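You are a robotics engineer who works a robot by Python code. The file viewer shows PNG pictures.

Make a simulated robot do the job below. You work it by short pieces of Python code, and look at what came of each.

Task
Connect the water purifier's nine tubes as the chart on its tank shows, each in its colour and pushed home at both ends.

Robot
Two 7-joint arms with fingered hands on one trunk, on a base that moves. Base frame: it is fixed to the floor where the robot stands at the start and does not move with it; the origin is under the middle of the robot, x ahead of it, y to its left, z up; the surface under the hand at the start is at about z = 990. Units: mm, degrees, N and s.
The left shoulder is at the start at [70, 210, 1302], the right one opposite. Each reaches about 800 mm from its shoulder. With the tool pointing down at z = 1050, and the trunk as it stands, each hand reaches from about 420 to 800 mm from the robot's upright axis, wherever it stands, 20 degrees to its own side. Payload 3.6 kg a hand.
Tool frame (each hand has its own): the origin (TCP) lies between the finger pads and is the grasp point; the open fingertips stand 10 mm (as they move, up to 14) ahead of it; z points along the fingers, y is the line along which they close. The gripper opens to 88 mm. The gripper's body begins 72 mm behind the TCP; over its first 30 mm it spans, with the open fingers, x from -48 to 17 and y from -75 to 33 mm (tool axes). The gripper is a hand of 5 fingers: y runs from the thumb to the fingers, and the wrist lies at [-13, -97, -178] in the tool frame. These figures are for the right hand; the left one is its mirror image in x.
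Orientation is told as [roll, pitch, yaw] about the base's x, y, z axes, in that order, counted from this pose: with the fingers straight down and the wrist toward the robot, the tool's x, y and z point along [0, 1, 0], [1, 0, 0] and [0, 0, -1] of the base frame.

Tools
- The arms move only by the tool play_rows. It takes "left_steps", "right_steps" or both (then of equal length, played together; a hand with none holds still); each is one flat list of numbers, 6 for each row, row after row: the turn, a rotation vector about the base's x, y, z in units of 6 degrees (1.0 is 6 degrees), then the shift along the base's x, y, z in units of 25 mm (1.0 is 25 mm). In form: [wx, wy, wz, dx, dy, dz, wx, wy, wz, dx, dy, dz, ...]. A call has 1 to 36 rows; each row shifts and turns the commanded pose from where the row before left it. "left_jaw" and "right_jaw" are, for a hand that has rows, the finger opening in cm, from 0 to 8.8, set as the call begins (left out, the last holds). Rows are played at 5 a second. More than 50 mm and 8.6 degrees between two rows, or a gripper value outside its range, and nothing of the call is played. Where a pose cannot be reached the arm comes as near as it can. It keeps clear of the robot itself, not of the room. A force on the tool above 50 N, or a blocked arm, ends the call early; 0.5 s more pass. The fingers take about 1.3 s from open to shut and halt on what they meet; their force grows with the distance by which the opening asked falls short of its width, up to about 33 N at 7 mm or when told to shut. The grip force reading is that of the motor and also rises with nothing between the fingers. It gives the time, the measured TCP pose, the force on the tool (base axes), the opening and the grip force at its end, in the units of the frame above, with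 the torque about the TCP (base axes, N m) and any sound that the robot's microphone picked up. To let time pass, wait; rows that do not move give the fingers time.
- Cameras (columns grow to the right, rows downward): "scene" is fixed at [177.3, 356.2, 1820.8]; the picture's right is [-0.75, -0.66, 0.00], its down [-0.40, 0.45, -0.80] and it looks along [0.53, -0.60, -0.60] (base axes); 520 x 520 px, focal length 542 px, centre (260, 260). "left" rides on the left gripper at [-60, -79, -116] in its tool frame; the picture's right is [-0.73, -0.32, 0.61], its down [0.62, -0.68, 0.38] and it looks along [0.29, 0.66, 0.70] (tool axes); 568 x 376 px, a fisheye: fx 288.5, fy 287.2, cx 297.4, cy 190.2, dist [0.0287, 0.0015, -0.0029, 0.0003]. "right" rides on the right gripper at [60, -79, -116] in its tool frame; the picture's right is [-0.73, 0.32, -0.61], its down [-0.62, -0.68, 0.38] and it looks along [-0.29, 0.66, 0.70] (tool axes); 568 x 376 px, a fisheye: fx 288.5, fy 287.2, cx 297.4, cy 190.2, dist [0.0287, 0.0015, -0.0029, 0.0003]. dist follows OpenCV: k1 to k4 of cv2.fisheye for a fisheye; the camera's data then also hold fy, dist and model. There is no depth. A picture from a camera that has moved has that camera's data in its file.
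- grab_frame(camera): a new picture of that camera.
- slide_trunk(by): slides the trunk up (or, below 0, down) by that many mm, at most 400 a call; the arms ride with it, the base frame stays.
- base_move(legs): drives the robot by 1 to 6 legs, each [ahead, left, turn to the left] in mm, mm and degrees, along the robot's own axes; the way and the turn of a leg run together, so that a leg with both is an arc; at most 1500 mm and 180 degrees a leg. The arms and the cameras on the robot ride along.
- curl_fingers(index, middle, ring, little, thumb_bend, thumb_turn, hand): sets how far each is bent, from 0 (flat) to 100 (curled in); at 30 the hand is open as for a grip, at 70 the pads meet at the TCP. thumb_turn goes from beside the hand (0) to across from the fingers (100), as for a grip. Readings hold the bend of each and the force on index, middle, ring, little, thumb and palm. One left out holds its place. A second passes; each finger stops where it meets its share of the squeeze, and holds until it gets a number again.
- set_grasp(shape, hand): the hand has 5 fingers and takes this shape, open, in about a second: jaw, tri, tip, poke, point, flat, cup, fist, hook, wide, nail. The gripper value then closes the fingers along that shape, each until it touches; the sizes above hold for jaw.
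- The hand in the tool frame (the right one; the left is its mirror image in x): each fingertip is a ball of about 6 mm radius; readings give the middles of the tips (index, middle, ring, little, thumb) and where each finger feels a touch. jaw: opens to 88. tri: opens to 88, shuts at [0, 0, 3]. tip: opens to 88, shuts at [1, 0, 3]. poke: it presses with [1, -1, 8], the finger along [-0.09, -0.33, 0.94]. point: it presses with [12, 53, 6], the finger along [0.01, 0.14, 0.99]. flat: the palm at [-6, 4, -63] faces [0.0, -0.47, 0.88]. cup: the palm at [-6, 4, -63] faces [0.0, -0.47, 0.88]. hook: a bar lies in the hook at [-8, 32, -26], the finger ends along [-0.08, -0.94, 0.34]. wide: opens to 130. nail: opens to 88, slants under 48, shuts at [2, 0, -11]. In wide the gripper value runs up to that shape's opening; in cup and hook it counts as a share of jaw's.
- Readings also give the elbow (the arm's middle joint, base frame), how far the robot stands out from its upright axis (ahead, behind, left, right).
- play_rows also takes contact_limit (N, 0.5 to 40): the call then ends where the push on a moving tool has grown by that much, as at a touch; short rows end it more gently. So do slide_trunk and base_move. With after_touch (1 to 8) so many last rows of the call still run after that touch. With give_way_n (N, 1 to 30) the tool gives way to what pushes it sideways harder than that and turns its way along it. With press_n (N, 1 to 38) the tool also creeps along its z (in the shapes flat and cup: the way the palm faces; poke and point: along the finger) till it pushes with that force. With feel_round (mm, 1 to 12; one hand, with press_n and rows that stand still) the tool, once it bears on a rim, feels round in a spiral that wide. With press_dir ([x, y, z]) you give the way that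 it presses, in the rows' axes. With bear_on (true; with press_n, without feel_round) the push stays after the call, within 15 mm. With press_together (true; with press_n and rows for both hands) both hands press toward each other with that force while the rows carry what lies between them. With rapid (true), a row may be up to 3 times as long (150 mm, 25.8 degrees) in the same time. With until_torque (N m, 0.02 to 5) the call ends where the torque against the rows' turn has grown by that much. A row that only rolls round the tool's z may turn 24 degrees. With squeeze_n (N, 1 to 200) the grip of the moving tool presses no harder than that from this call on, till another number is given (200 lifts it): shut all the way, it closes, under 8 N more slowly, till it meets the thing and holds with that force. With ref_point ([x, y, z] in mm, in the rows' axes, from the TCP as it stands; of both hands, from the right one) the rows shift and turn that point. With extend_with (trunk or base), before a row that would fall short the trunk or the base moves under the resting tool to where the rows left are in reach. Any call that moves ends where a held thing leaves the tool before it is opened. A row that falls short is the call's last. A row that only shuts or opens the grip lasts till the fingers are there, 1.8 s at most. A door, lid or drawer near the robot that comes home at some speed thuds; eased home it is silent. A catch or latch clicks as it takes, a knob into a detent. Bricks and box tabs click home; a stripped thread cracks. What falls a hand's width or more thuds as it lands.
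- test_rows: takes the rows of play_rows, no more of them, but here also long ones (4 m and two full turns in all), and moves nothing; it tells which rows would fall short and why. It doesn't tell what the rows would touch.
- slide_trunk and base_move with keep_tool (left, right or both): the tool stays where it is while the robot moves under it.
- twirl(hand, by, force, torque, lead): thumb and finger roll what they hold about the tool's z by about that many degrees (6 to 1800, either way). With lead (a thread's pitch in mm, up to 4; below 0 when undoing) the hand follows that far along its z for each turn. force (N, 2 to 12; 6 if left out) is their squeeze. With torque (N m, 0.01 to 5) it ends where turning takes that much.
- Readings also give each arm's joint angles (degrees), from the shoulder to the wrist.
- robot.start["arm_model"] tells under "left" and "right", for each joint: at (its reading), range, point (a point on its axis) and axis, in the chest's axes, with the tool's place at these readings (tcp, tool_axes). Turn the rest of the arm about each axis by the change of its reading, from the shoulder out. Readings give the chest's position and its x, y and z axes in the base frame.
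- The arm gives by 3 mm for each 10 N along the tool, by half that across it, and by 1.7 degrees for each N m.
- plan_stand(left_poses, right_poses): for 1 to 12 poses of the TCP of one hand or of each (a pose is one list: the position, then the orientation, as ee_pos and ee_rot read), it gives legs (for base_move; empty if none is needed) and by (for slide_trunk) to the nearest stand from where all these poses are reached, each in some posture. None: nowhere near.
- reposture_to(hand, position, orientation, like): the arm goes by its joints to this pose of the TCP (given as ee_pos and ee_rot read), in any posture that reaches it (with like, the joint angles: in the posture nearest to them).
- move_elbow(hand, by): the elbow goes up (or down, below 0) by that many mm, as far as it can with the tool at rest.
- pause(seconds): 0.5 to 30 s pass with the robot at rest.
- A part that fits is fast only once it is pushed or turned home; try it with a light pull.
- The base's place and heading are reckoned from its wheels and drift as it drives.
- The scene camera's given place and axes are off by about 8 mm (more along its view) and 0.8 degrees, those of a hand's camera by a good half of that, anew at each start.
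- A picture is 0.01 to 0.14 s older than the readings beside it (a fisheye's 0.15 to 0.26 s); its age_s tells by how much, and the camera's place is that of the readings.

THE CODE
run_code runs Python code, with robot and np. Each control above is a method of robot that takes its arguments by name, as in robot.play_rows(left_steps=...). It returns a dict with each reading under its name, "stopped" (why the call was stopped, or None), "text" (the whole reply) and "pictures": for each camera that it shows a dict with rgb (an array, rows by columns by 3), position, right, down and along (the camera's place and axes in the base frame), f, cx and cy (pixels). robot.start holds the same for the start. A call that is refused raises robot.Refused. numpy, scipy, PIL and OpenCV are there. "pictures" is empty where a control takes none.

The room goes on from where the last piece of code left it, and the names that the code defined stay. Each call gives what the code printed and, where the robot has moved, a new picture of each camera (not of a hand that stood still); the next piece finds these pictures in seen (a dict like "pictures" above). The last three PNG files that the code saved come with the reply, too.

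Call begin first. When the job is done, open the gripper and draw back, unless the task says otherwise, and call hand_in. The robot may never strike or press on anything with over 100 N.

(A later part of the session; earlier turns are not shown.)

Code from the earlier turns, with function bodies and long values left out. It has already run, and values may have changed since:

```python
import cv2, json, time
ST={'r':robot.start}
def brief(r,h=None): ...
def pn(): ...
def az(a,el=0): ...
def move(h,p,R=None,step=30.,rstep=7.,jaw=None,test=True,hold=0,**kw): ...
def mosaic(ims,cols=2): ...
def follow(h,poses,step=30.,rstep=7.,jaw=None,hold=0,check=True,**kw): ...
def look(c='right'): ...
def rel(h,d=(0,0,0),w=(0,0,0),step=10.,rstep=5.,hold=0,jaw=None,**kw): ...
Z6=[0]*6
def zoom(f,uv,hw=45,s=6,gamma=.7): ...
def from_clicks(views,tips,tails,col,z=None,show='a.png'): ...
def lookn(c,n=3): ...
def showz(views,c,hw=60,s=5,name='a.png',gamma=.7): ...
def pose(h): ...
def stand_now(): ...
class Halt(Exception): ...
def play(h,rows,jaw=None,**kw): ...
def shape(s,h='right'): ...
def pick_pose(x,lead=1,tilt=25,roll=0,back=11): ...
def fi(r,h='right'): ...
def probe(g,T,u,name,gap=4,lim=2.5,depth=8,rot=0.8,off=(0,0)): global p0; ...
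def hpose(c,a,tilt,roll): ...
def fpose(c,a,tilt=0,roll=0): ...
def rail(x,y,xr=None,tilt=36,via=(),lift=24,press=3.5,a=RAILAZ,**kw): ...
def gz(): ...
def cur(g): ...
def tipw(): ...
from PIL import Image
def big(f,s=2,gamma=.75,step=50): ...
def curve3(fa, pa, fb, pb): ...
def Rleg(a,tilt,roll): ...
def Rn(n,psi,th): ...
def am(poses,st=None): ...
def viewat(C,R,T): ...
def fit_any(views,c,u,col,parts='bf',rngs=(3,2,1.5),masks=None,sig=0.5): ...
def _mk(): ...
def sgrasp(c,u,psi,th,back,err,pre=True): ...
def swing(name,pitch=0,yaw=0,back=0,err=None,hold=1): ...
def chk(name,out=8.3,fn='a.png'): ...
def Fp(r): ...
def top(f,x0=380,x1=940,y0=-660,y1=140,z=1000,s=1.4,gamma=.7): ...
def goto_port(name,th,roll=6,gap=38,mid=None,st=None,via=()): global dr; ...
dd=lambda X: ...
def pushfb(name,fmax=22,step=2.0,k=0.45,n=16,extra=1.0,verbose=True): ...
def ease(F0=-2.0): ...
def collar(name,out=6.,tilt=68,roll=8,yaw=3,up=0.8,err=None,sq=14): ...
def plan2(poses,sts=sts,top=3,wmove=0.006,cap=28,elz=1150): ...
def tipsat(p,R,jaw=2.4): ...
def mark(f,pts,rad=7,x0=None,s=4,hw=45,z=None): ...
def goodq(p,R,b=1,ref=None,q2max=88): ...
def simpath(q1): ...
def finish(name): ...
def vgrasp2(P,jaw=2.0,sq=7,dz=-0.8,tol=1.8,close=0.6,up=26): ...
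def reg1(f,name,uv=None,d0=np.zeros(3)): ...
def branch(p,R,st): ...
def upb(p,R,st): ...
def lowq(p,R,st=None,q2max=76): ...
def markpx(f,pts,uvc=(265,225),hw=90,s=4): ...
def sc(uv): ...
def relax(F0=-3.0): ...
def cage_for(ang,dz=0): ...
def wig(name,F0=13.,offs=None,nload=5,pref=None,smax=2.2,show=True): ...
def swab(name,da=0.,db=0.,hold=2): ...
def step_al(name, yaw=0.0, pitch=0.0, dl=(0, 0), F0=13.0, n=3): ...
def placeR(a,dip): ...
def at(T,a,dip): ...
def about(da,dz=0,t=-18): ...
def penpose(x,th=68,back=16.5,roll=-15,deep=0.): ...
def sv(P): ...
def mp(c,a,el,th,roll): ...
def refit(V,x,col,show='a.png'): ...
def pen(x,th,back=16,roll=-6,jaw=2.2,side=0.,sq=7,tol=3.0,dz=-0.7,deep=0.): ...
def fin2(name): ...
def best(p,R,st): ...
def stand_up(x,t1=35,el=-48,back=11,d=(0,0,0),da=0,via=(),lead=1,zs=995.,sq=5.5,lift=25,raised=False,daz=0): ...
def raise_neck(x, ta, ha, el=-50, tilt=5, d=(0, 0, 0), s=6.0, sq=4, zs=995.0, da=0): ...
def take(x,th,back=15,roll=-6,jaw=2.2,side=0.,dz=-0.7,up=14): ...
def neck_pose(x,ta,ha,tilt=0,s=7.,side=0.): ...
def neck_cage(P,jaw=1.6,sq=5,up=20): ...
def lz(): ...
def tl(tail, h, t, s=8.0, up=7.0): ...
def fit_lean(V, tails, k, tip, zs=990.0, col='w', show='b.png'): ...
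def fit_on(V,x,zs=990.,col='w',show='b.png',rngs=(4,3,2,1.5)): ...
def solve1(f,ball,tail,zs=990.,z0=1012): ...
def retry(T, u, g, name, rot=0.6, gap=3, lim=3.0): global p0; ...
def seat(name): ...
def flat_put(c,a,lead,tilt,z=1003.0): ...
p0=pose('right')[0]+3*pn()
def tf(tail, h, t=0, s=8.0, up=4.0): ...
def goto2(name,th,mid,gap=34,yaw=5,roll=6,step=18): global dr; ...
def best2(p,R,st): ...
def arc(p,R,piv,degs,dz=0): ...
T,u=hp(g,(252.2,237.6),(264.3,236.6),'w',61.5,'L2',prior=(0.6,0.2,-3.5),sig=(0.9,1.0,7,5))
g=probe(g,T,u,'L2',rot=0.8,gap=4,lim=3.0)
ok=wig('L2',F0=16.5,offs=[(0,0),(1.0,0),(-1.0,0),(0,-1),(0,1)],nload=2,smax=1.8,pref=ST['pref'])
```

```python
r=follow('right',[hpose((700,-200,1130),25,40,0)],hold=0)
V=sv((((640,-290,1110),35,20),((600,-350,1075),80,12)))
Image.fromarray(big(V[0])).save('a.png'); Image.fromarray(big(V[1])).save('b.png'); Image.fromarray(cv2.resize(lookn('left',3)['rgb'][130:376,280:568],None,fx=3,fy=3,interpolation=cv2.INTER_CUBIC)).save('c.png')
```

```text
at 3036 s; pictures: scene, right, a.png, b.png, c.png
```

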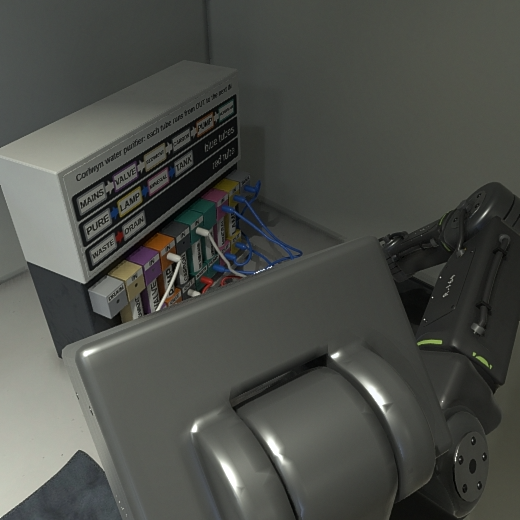

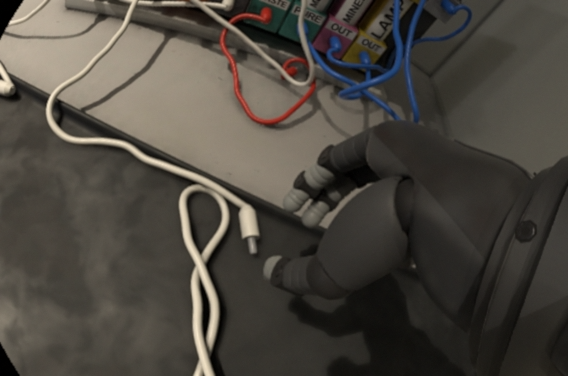

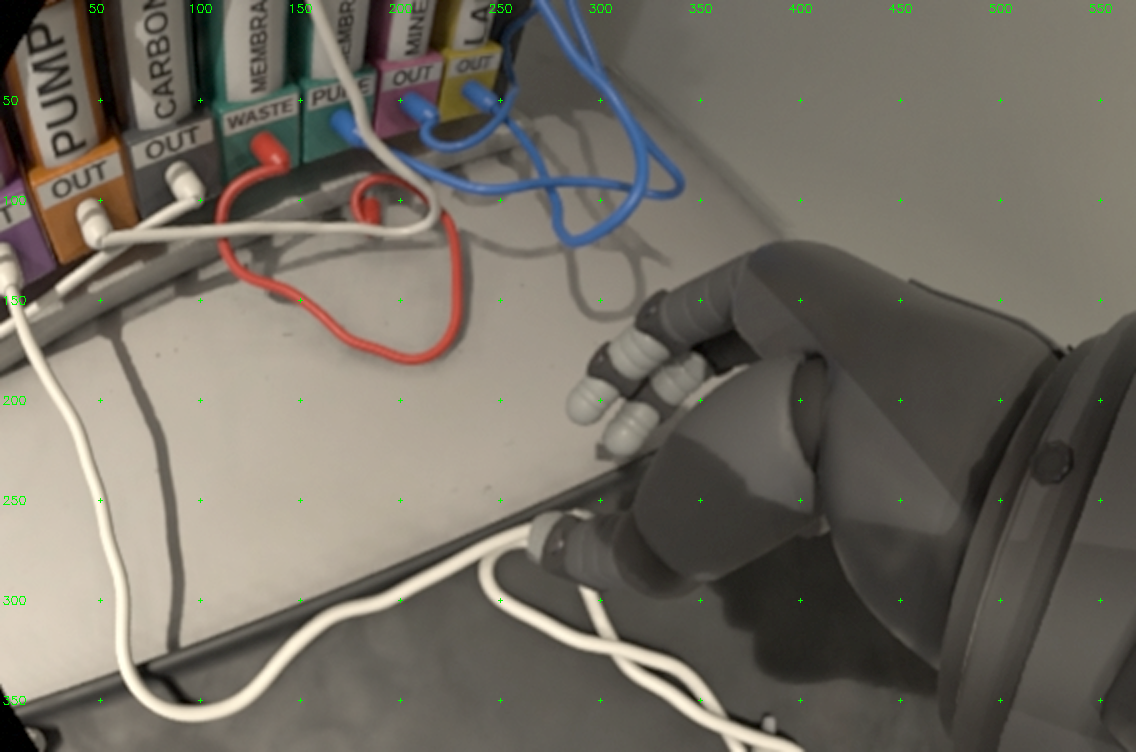

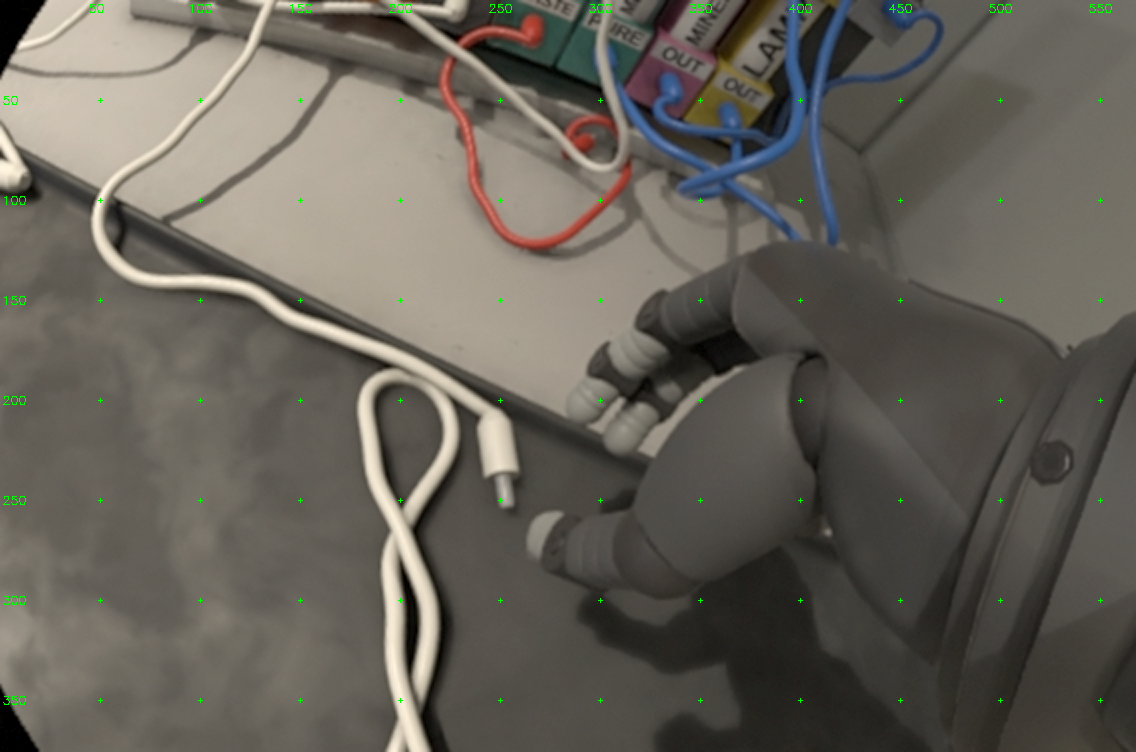

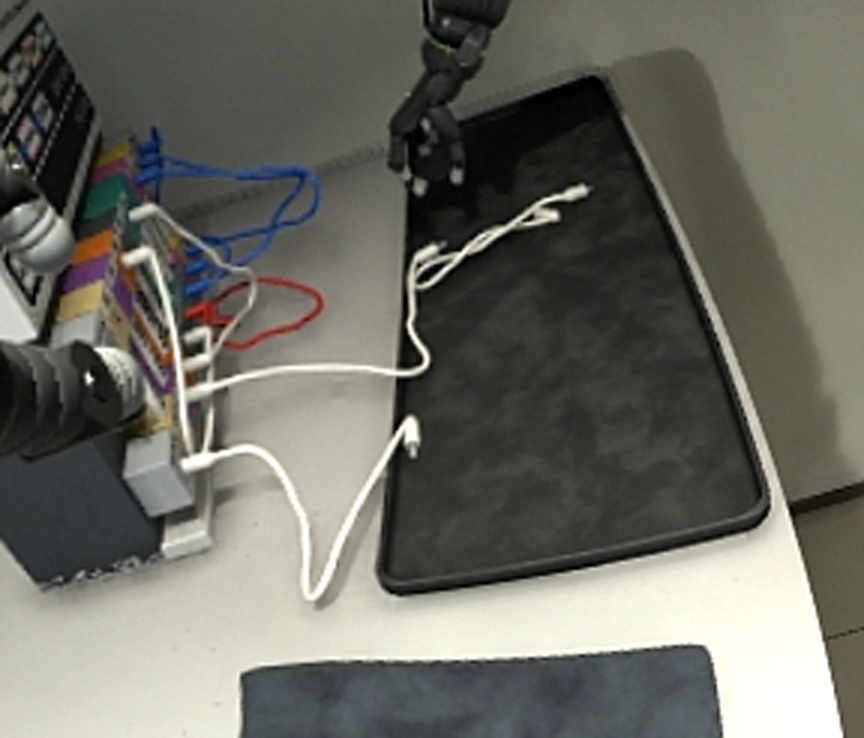

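```python
st=stand_now()
for c,a,t in (((470,-385,1062),100,10),((480,-375,1062),30,15),((480,-375,1062),15,15),((470,-385,1062),130,5)): print(a,best(*hpose(c,a,t,0),st))
V=sv((((470,-385,1062),100,10),((485,-385,1062),30,15)))
showz(V,np.array([490,-350,1003.]),hw=75,s=4); Image.fromarray(top(V[0],400,720,-450,-200,1003,3)).save('b.png')
```

```text
100 25
30 -50
15 37
130 10
at 3041 s; pictures: scene, right, a.png, b.png
```

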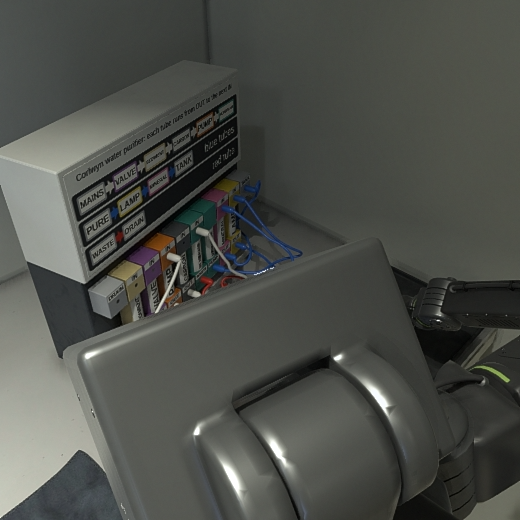

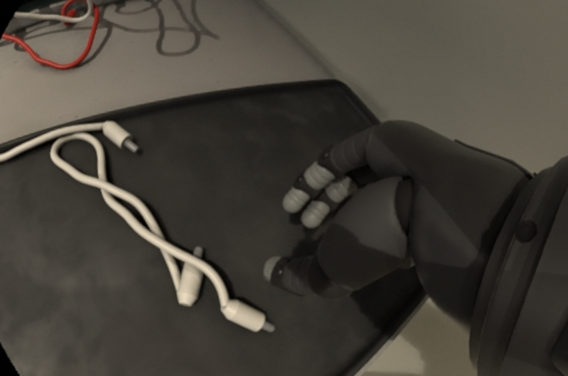

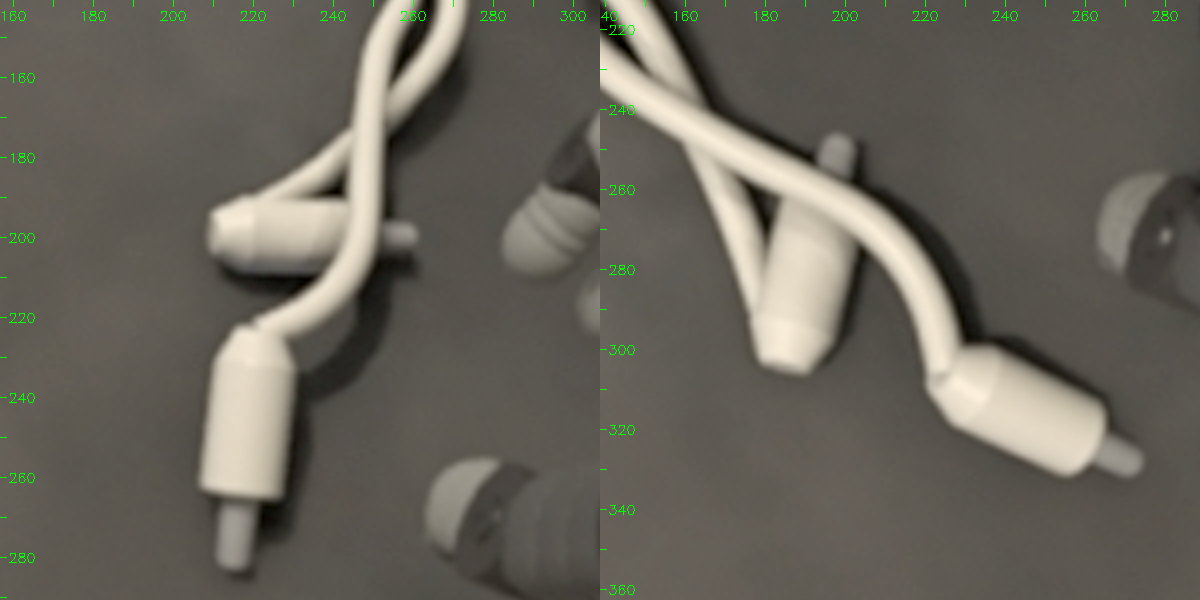

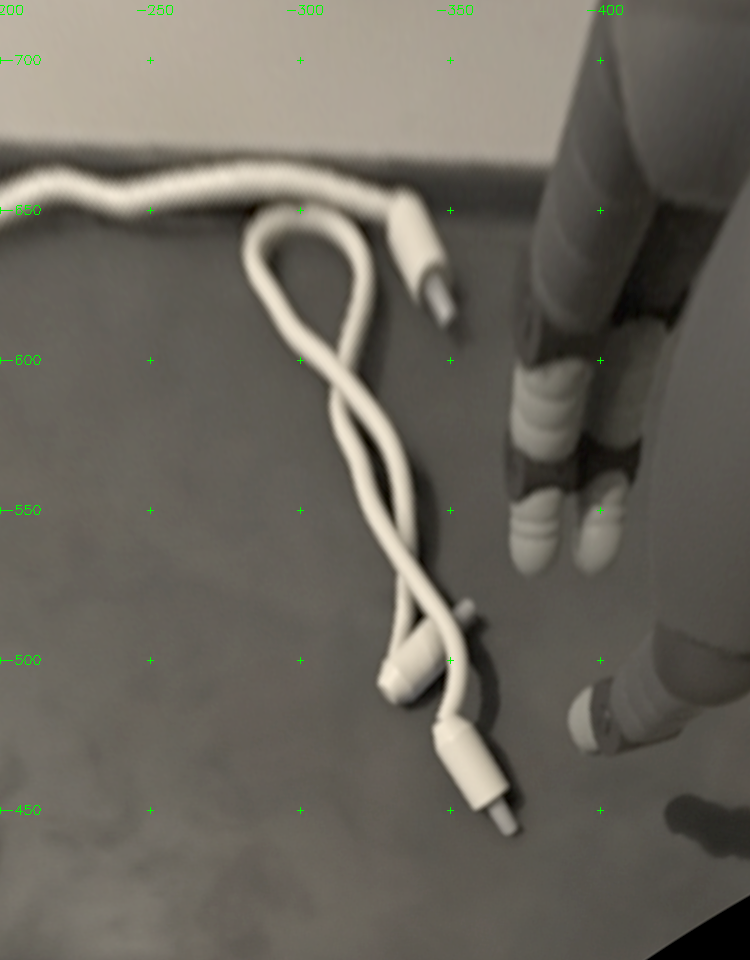

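```python
play('right',[Z6],squeeze_n=200); shape('tip')
piv=np.array([490,-345,1003.]); st=stand_now()
path=[hpose(piv+146*az(a),20+(a-17)*0.85,0,0) for a in (30,45,60,75,90,105)]
print([best(p,R,st) for p,R in path])
r=follow('right',[hpose((629,-302,1045),20,0,0)],hold=3,jaw=0,squeeze_n=4); r=move('right',*hpose((629,-302,1003),20,0,0),step=5,contact_limit=2); fi(r); f0=look()
r=follow('right',path[:3],step=10,hold=1); f1=look()
r=follow('right',path[3:],step=10,hold=2); f2=look()
Image.fromarray(mosaic([big(f,1,.6,1000) for f in (f0,f1,f2)],2)).save('a.png'); Image.fromarray(cv2.resize(lookn('left',3)['rgb'][130:376,280:568],None,fx=3,fy=3,interpolation=cv2.INTER_CUBIC)).save('c.png')
```

```text
[25, 28, 31, 26, 24, 26]
t 3046.4 open 0.1 ff [0.0, 0.0, 0.1] tips [[1.9, 1.6, 2.6], [-7.3, -1.2, -46.0], [-0.1, -5.9, 2.1]] F [0.1, 0.8, 0.4] touch []
at 3053 s; pictures: scene, right, a.png, c.png
```

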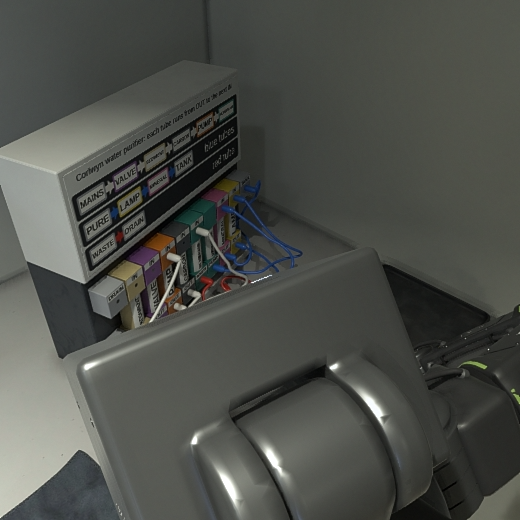

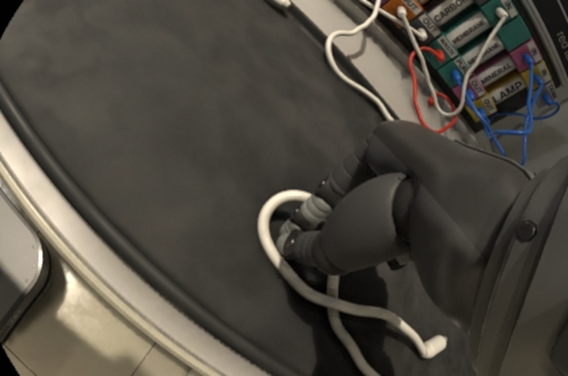

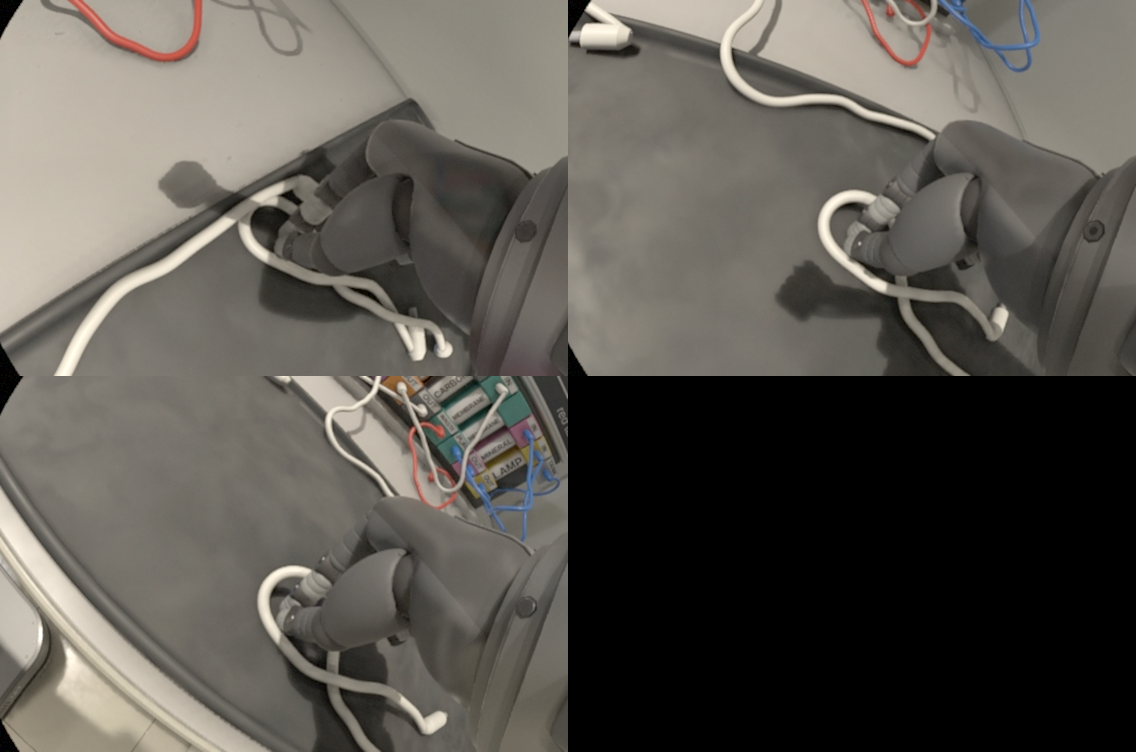

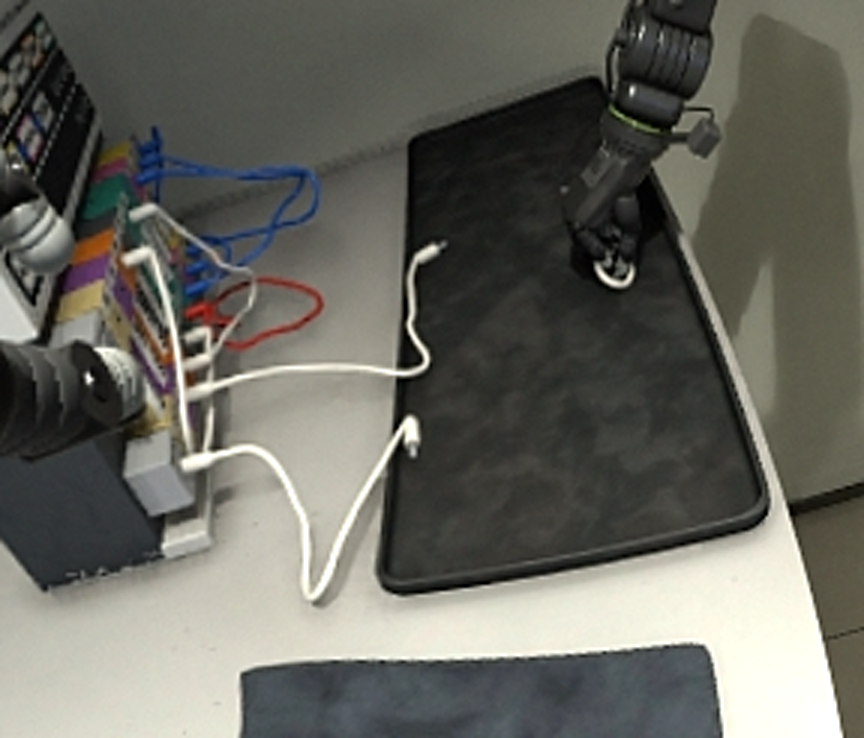

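```python
st=stand_now()
path=[hpose((455,-160,1003),95,0,0),hpose((462,-120,1003),95,0,0)]
print([best(p,R,st) for p,R in path])
r=follow('right',path,step=10,hold=1); r=rel('right',(0,-5,55),step=8)
V=sv((((490,-300,1068),100,10),((500,-300,1065),25,15)))
Image.fromarray(big(V[0])).save('a.png'); Image.fromarray(top(V[0],380,720,-400,-80,1003,3)).save('b.png')
```

```text
[18, 12]
at 3062 s; pictures: scene, right, a.png, b.png
```

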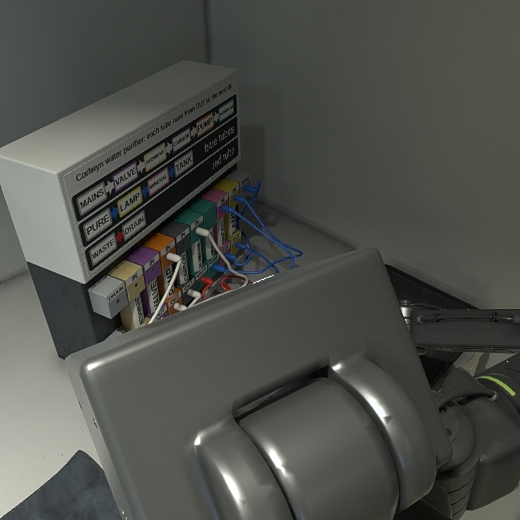

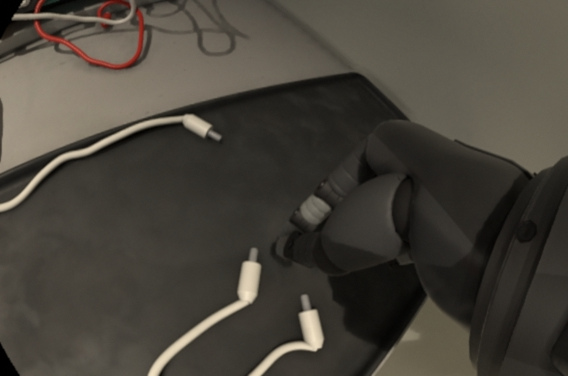

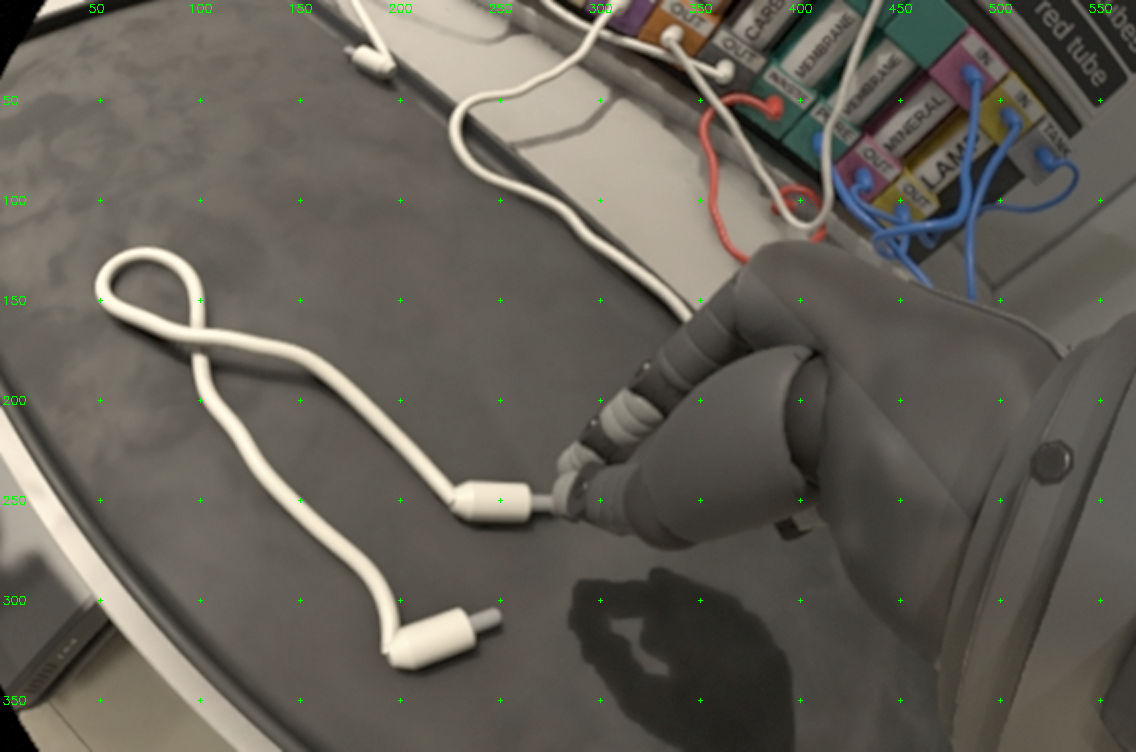

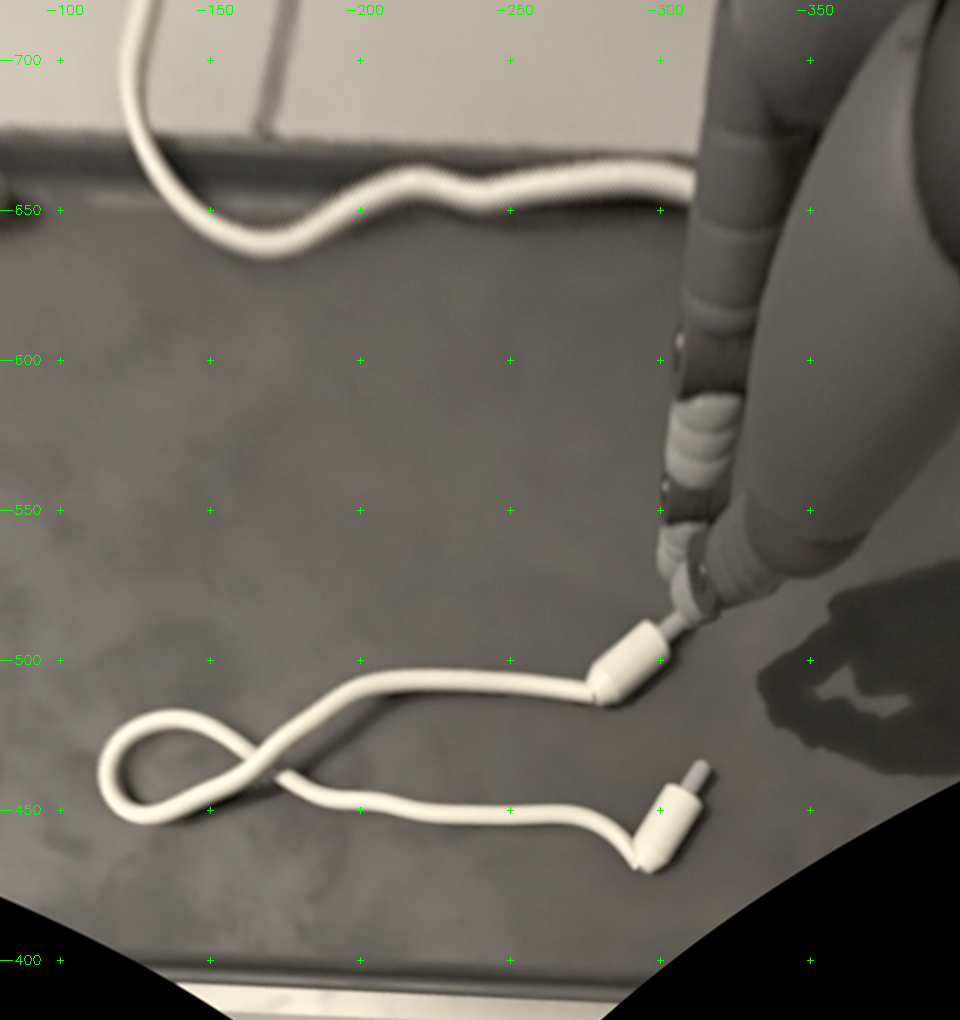

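```python
x=from_clicks([V[0]],[(281,251.5)],[(226,250.5)],'w',z=1002)
x=refit(V,x,'w'); zc=stand_now()[3]
for sy in (258,310):
    st=[185,sy,0,zc]; print('stand',sy)
    print(' pick',best(*pick_pose(x,-1,0,0,9),st),best(*neck_pose(x,87,87,0),st))
    for y in (-210,-250,-290):
        print(' y',y,'put',[best(*tl((690,y,1018),h,-22),st) for h in (150,170,185)],[best(*hpose((700,y,1008),h,t,0),st) for h,t in ((170,0),(185,0),(185,-14))],'V',[best(*mp((700,y,1005),a,-30,57,-6),st) for a in (-20,-10,0,10,20)])
```

```text
len 44.1 plug [ 507.2 -298.3 1002.   -49.4   -0. ] [45] 0.06
refit [ 506.8 -298.5 1003.   -49.5    0. ] [44, 47] 0.15
stand 258
 pick 15 38
 y -210 put [43, 26, 15] [-50, -50, 5] V [-1, 5, 12, 19, 28]
 y -250 put [39, 20, 6] [-50, -50, -50] V [5, 9, 17, 25, 34]
 y -290 put [32, 12, -50] [-50, -50, -50] V [10, 15, 22, 31, 40]
stand 310
 pick 22 30
 y -210 put [37, 19, 1] [-50, -50, -50] V [7, 11, 18, 27, 36]
 y -250 put [29, 7, -50] [-50, -50, -50] V [11, 17, 24, 33, 42]
 y -290 put [22, -50, -50] [-50, -50, -50] V [16, 23, 30, 39, 50]
at 3062 s; pictures: a.png
```

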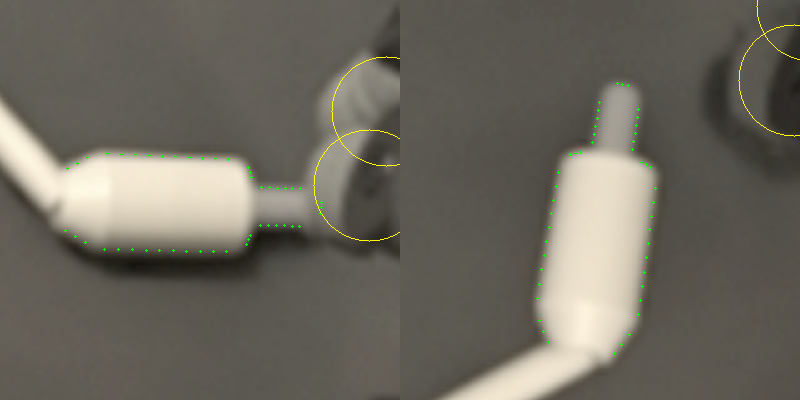

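```python
r=play('right',[Z6]*4,jaw=1.5,squeeze_n=200)
try: neck_cage(neck_pose(x,87,87,0,7),jaw=1.5,up=40)
except Halt as e: print('HALT',e)
```

```text
z-want 0.4
t 3073.7 open 0.0 ff [0.1, 0.0, 0.0] tips [[1.5, 7.6, 5.3], [-7.2, -3.1, -48.0], [-0.1, -5.9, 3.6]] F [0.67, 0.27, 2.88] touch [] 
t 3075.6 open 0.0 ff [0.1, 0.1, 0.0] tips [[1.4, 7.4, 4.9], [-7.2, -3.1, -48.0], [-0.1, -5.9, 3.6]] F [0.29, 0.23, -0.24] touch []
at 3076 s; pictures: scene, right, a.png
```

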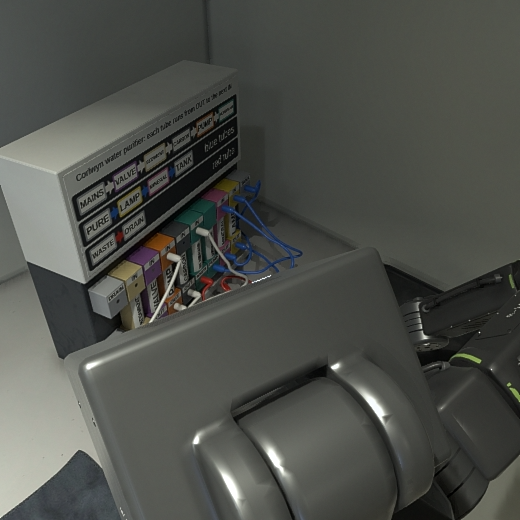

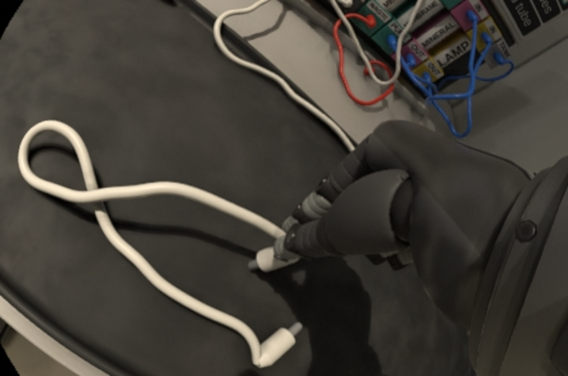

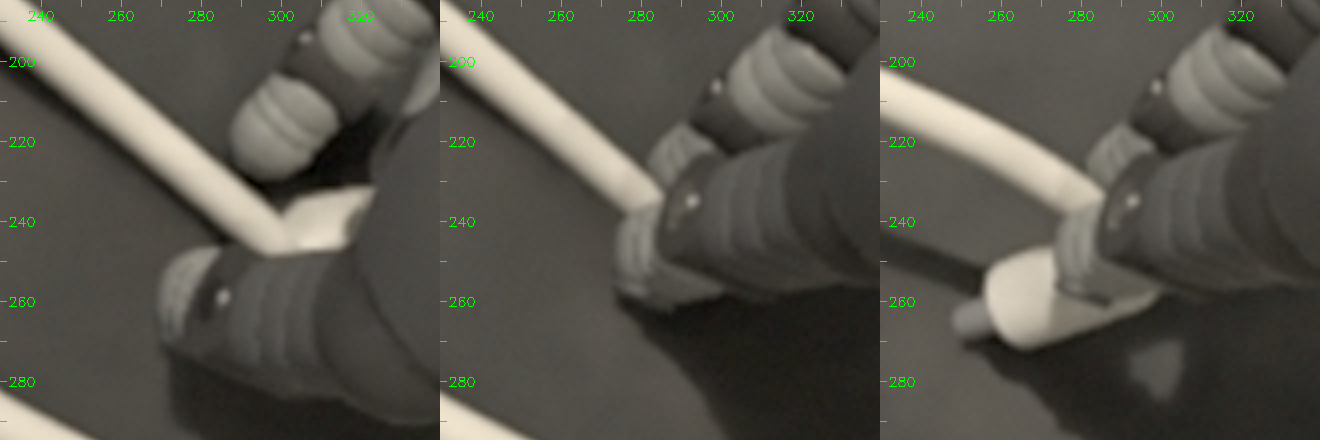

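```python
path=[tl((540,-290,1058),105,-4),tl((610,-275,1068),130,-10),tl((680,-245,1070),155,-18),tl((732,-222,1055),168,-22)]
st=stand_now(); print([best(p,R,st) for p,R in path])
r=follow('right',path,step=16,hold=3); fi(r); brief(r,'right'); f=lookn('right',2); Image.fromarray(big(f)).save('a.png')
Image.fromarray(cv2.resize(lookn('left',3)['rgb'][130:376,280:568],None,fx=3,fy=3,interpolation=cv2.INTER_CUBIC)).save('c.png')
```

```text
[43, 31, 31, 24]
t 3083.1 open 0.0 ff [0.1, 0.0, 0.1] tips [[0.7, 7.7, 5.1], [-7.2, -3.1, -48.0], [-0.1, -5.9, 3.6]] F [0.19, -0.42, -0.08] touch [] 
right pos [704.5, -240.7, 1053.2] rot [-21.8, -0.1, 75.9] F [-0.9, 1.4, 0.0] open 0.0 grip 5.2 q [38.0, 62.7, -38.6, 59.3, -68.5, 66.0, 70.9] elbow [351.5, -223.1, 1273.6]
stopped None base [181.4, 256.2, -1.8] out [568.0, 267.0, 560.0, 624.0] chest [185.2, 253.2, 1384.0]
at 3084 s; pictures: scene, right, a.png, c.png
```

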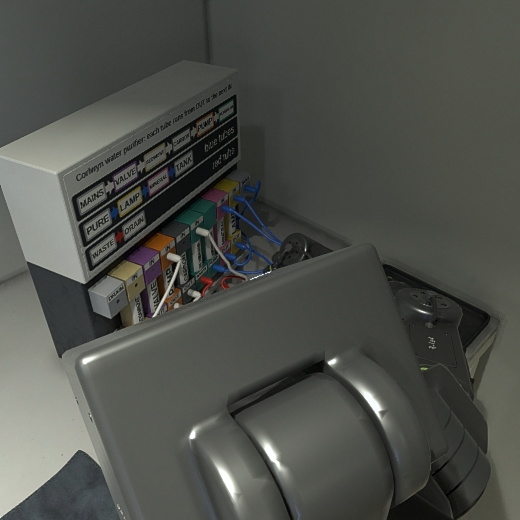

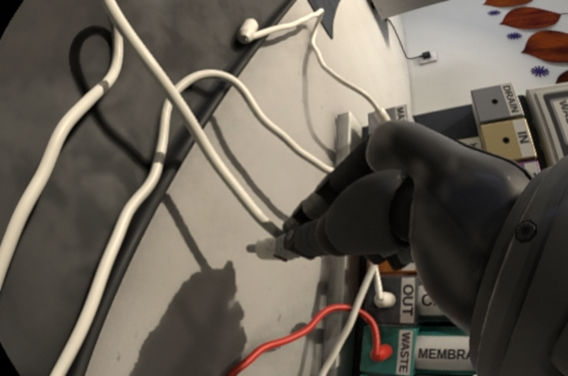

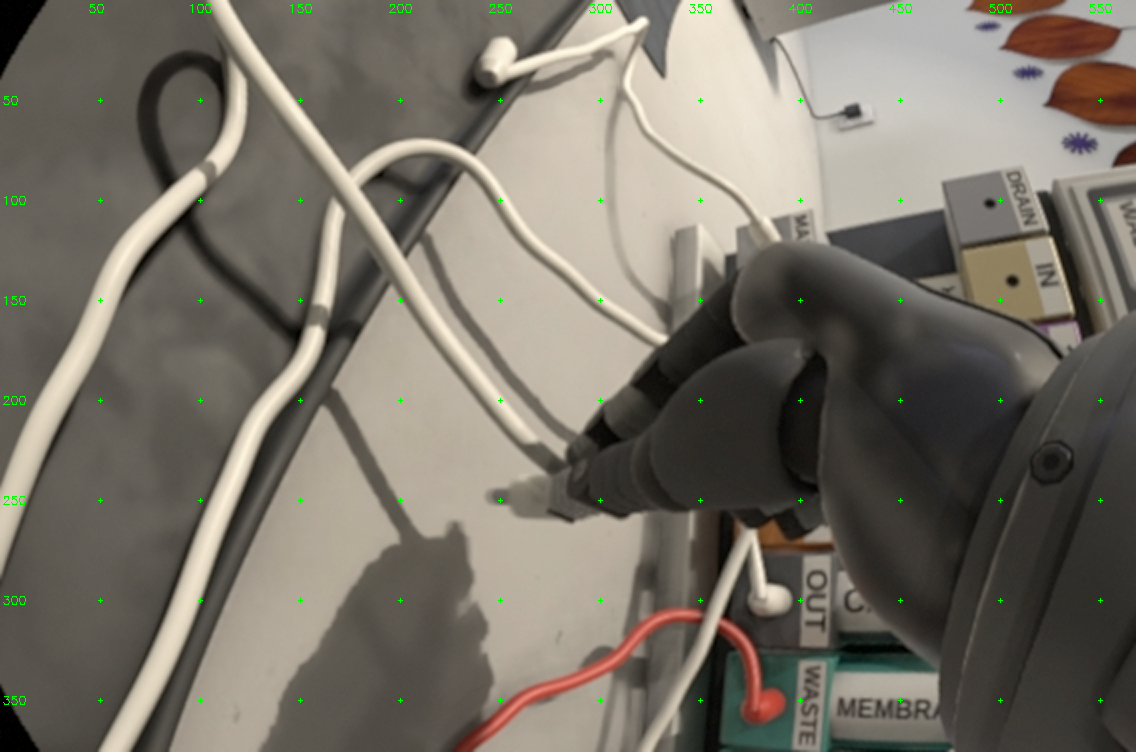

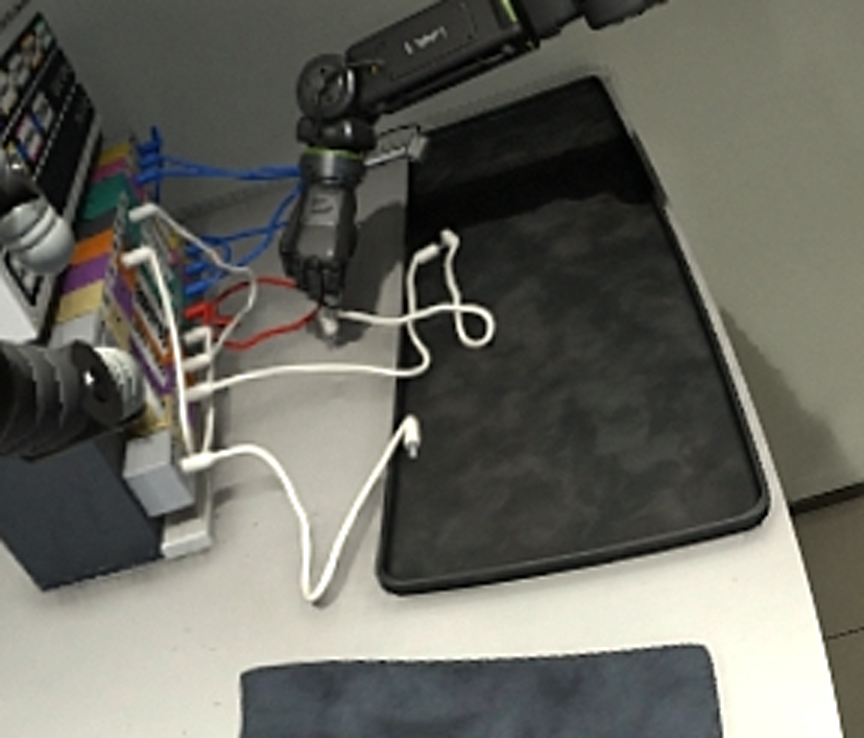

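```python
r=follow('right',[tl((732,-222,1036),168,-22)],step=5,hold=1); f0=look()
r=follow('right',[tl((722,-225,1033),168,-22),tl((708,-230,1029),168,-22)],step=4,hold=1); f1=look()
r=follow('right',[tl((694,-235,1022),168,-22)],step=4,hold=2); f2=look(); fi(r)
Image.fromarray(mosaic([zoom(f,(270,250),60,3.5,.6) if False else zoom(f,(270,250),55,4,.6) for f in (f0,f1,f2)],3)).save('a.png')
Image.fromarray(cv2.resize(lookn('left',3)['rgb'][200:290,350:450],None,fx=8,fy=8,interpolation=cv2.INTER_CUBIC)).save('c.png')
```

```text
t 3090.4 open 0.0 ff [0.1, 0.0, 0.0] tips [[1.8, 6.6, 4.3], [-7.2, -3.1, -48.0], [2.2, -7.0, 4.6]] F [0.7, -0.03, 1.01] touch []
at 3090 s; pictures: scene, right, a.png, c.png
```

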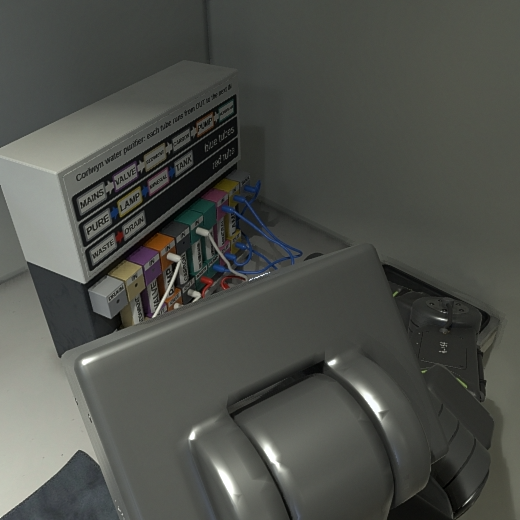

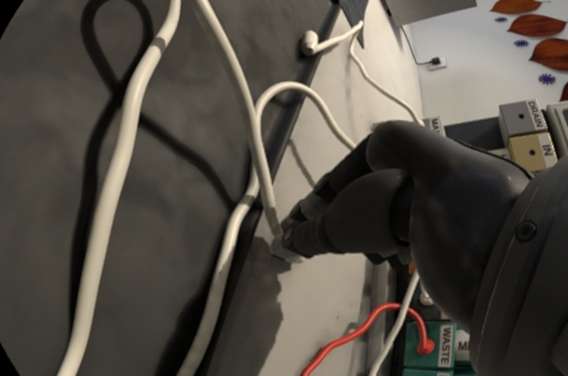

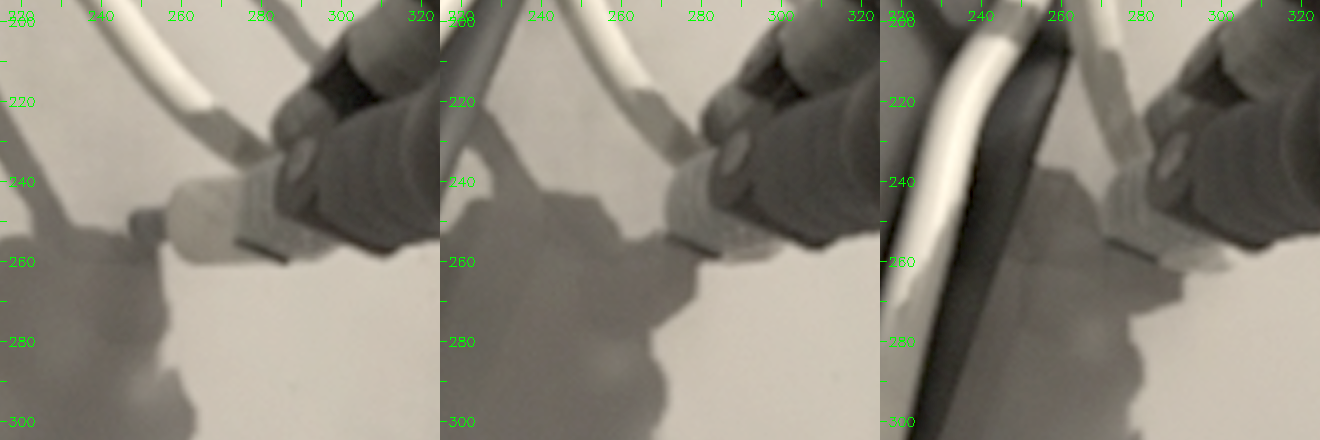

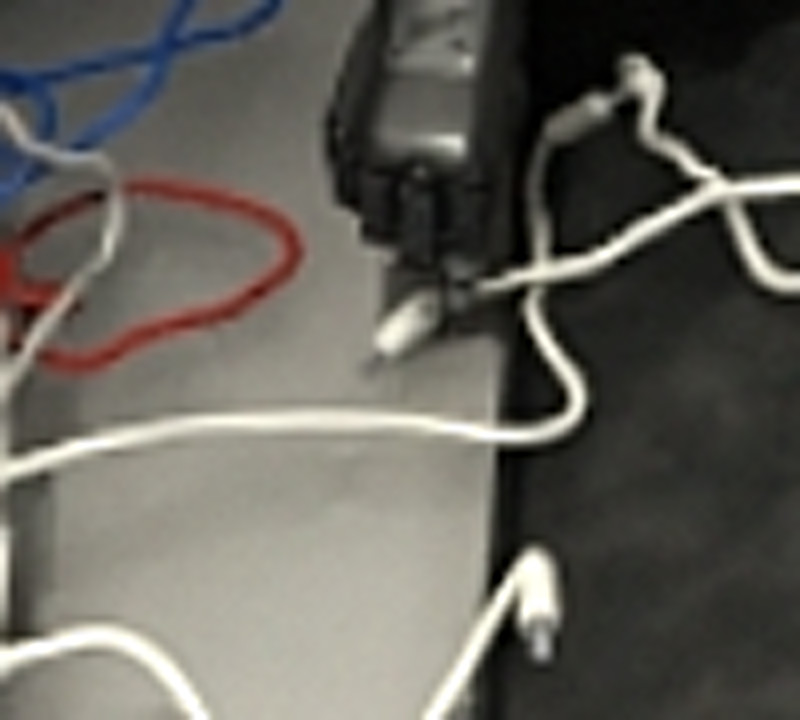

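```python
r=follow('right',[tl((690,-236,1019),168,-22)],step=3,hold=1)
r=play('right',[Z6]*4,jaw=1.8,squeeze_n=200); r=rel('right',(-6,0,45),step=6)
r=follow('right',[hpose((675,-255,1075),130,0,0)])
V=sv((((675,-255,1062),100,10),((690,-250,1062),15,20)))
showz(V,np.array([700,-232,1005.]),hw=55,s=5)
Image.fromarray(top(V[0],500,800,-400,-100,1008,3)).save('b.png')
```

```text
TEST: right hand would fall short: row 5, 6, 7, 8, 9, 10, 11 (row 5: joint 6, 7 at its end (1 is at the shoulder); short by 2.0 mm and 4.0 degrees; another posture of the arm reaches the last pose; with extend_with the robot looks for a place from which the rows are in reach)
Traceback (most recent call last):
  File "code585", line 4, in <module>
    V=sv((((675,-255,1062),100,10),((690,-250,1062),15,20)))
  File "code437", line 6, in sv
    p,R=hpose(c_,a_,t_,0); r=follow('right',[(p,R)],hold=3); V.append(lookn('right',2))
                             ~~~~~~^^^^^^^^^^^^^^^^^^^^^^^^
  File "code22", line 16, in follow
    if check and not test(h,poses): raise RuntimeError('not reachable')
                                    ^^^^^^^^^^^^^^^^^^^^^^^^^^^^^^^^^^^
RuntimeError: not reachable
at 3099 s; pictures: scene, right
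```

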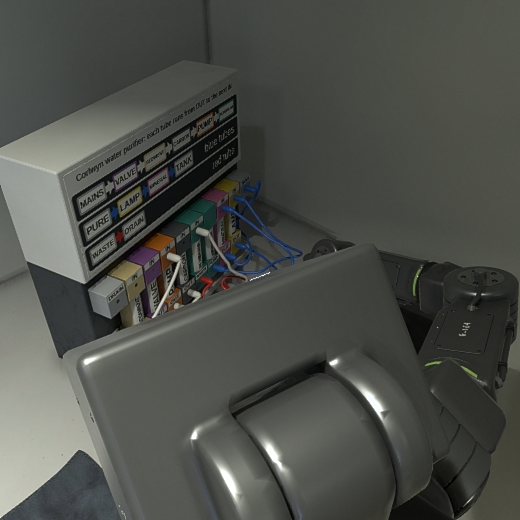

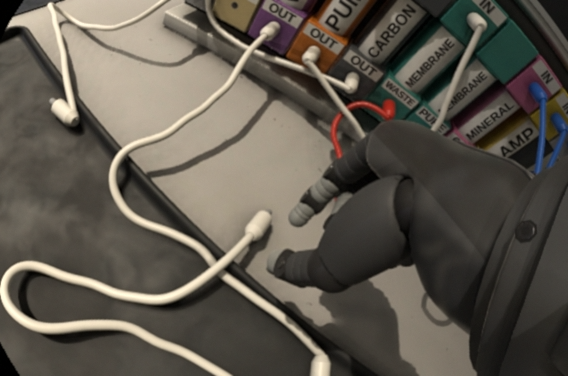

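```python
V=[lookn('right',2)]; brief(ST['r'],'right')
am([pose('right'),hpose((690,-250,1062),15,20,0),mp((705,-230,1005),10,-30,57,-6)])
```

```text
right pos [655.2, -274.1, 1063.8] rot [9.9, 0.0, 8.1] F [0.0, 0.1, 0.6] open 18.6 grip 0.0 q [28.4, 79.0, -43.9, 75.1, -68.2, 42.2, 150.5] elbow [289.7, -256.5, 1325.5]
stopped None base [181.4, 256.2, -1.8] out [528.0, 267.0, 560.0, 629.0] chest [187.1, 254.4, 1385.6]
[ 675. -256. 1065.] (32, [82, 80, -110, 72, -48, 35, 140], [333, -246, 1366]) (42, [49, 80, -69, 72, 120, -39, -34], [322, -246, 1341])
[ 689. -250. 1065.] (21, [92, 77, -122, 97, -143, 57, -50], [349, -242, 1375]) (24, [92, 77, -122, 97, 37, -57, 130], [349, -242, 1375])
[ 704. -230. 1008.] (8, [32, -14, 61, 93, 156, 49, -158], [428, 101, 1137]) (22, [68, 70, -107, 93, 18, -58, 150], [374, -227, 1330])
at 3099 s; pictures: none, as the robot has not moved
```

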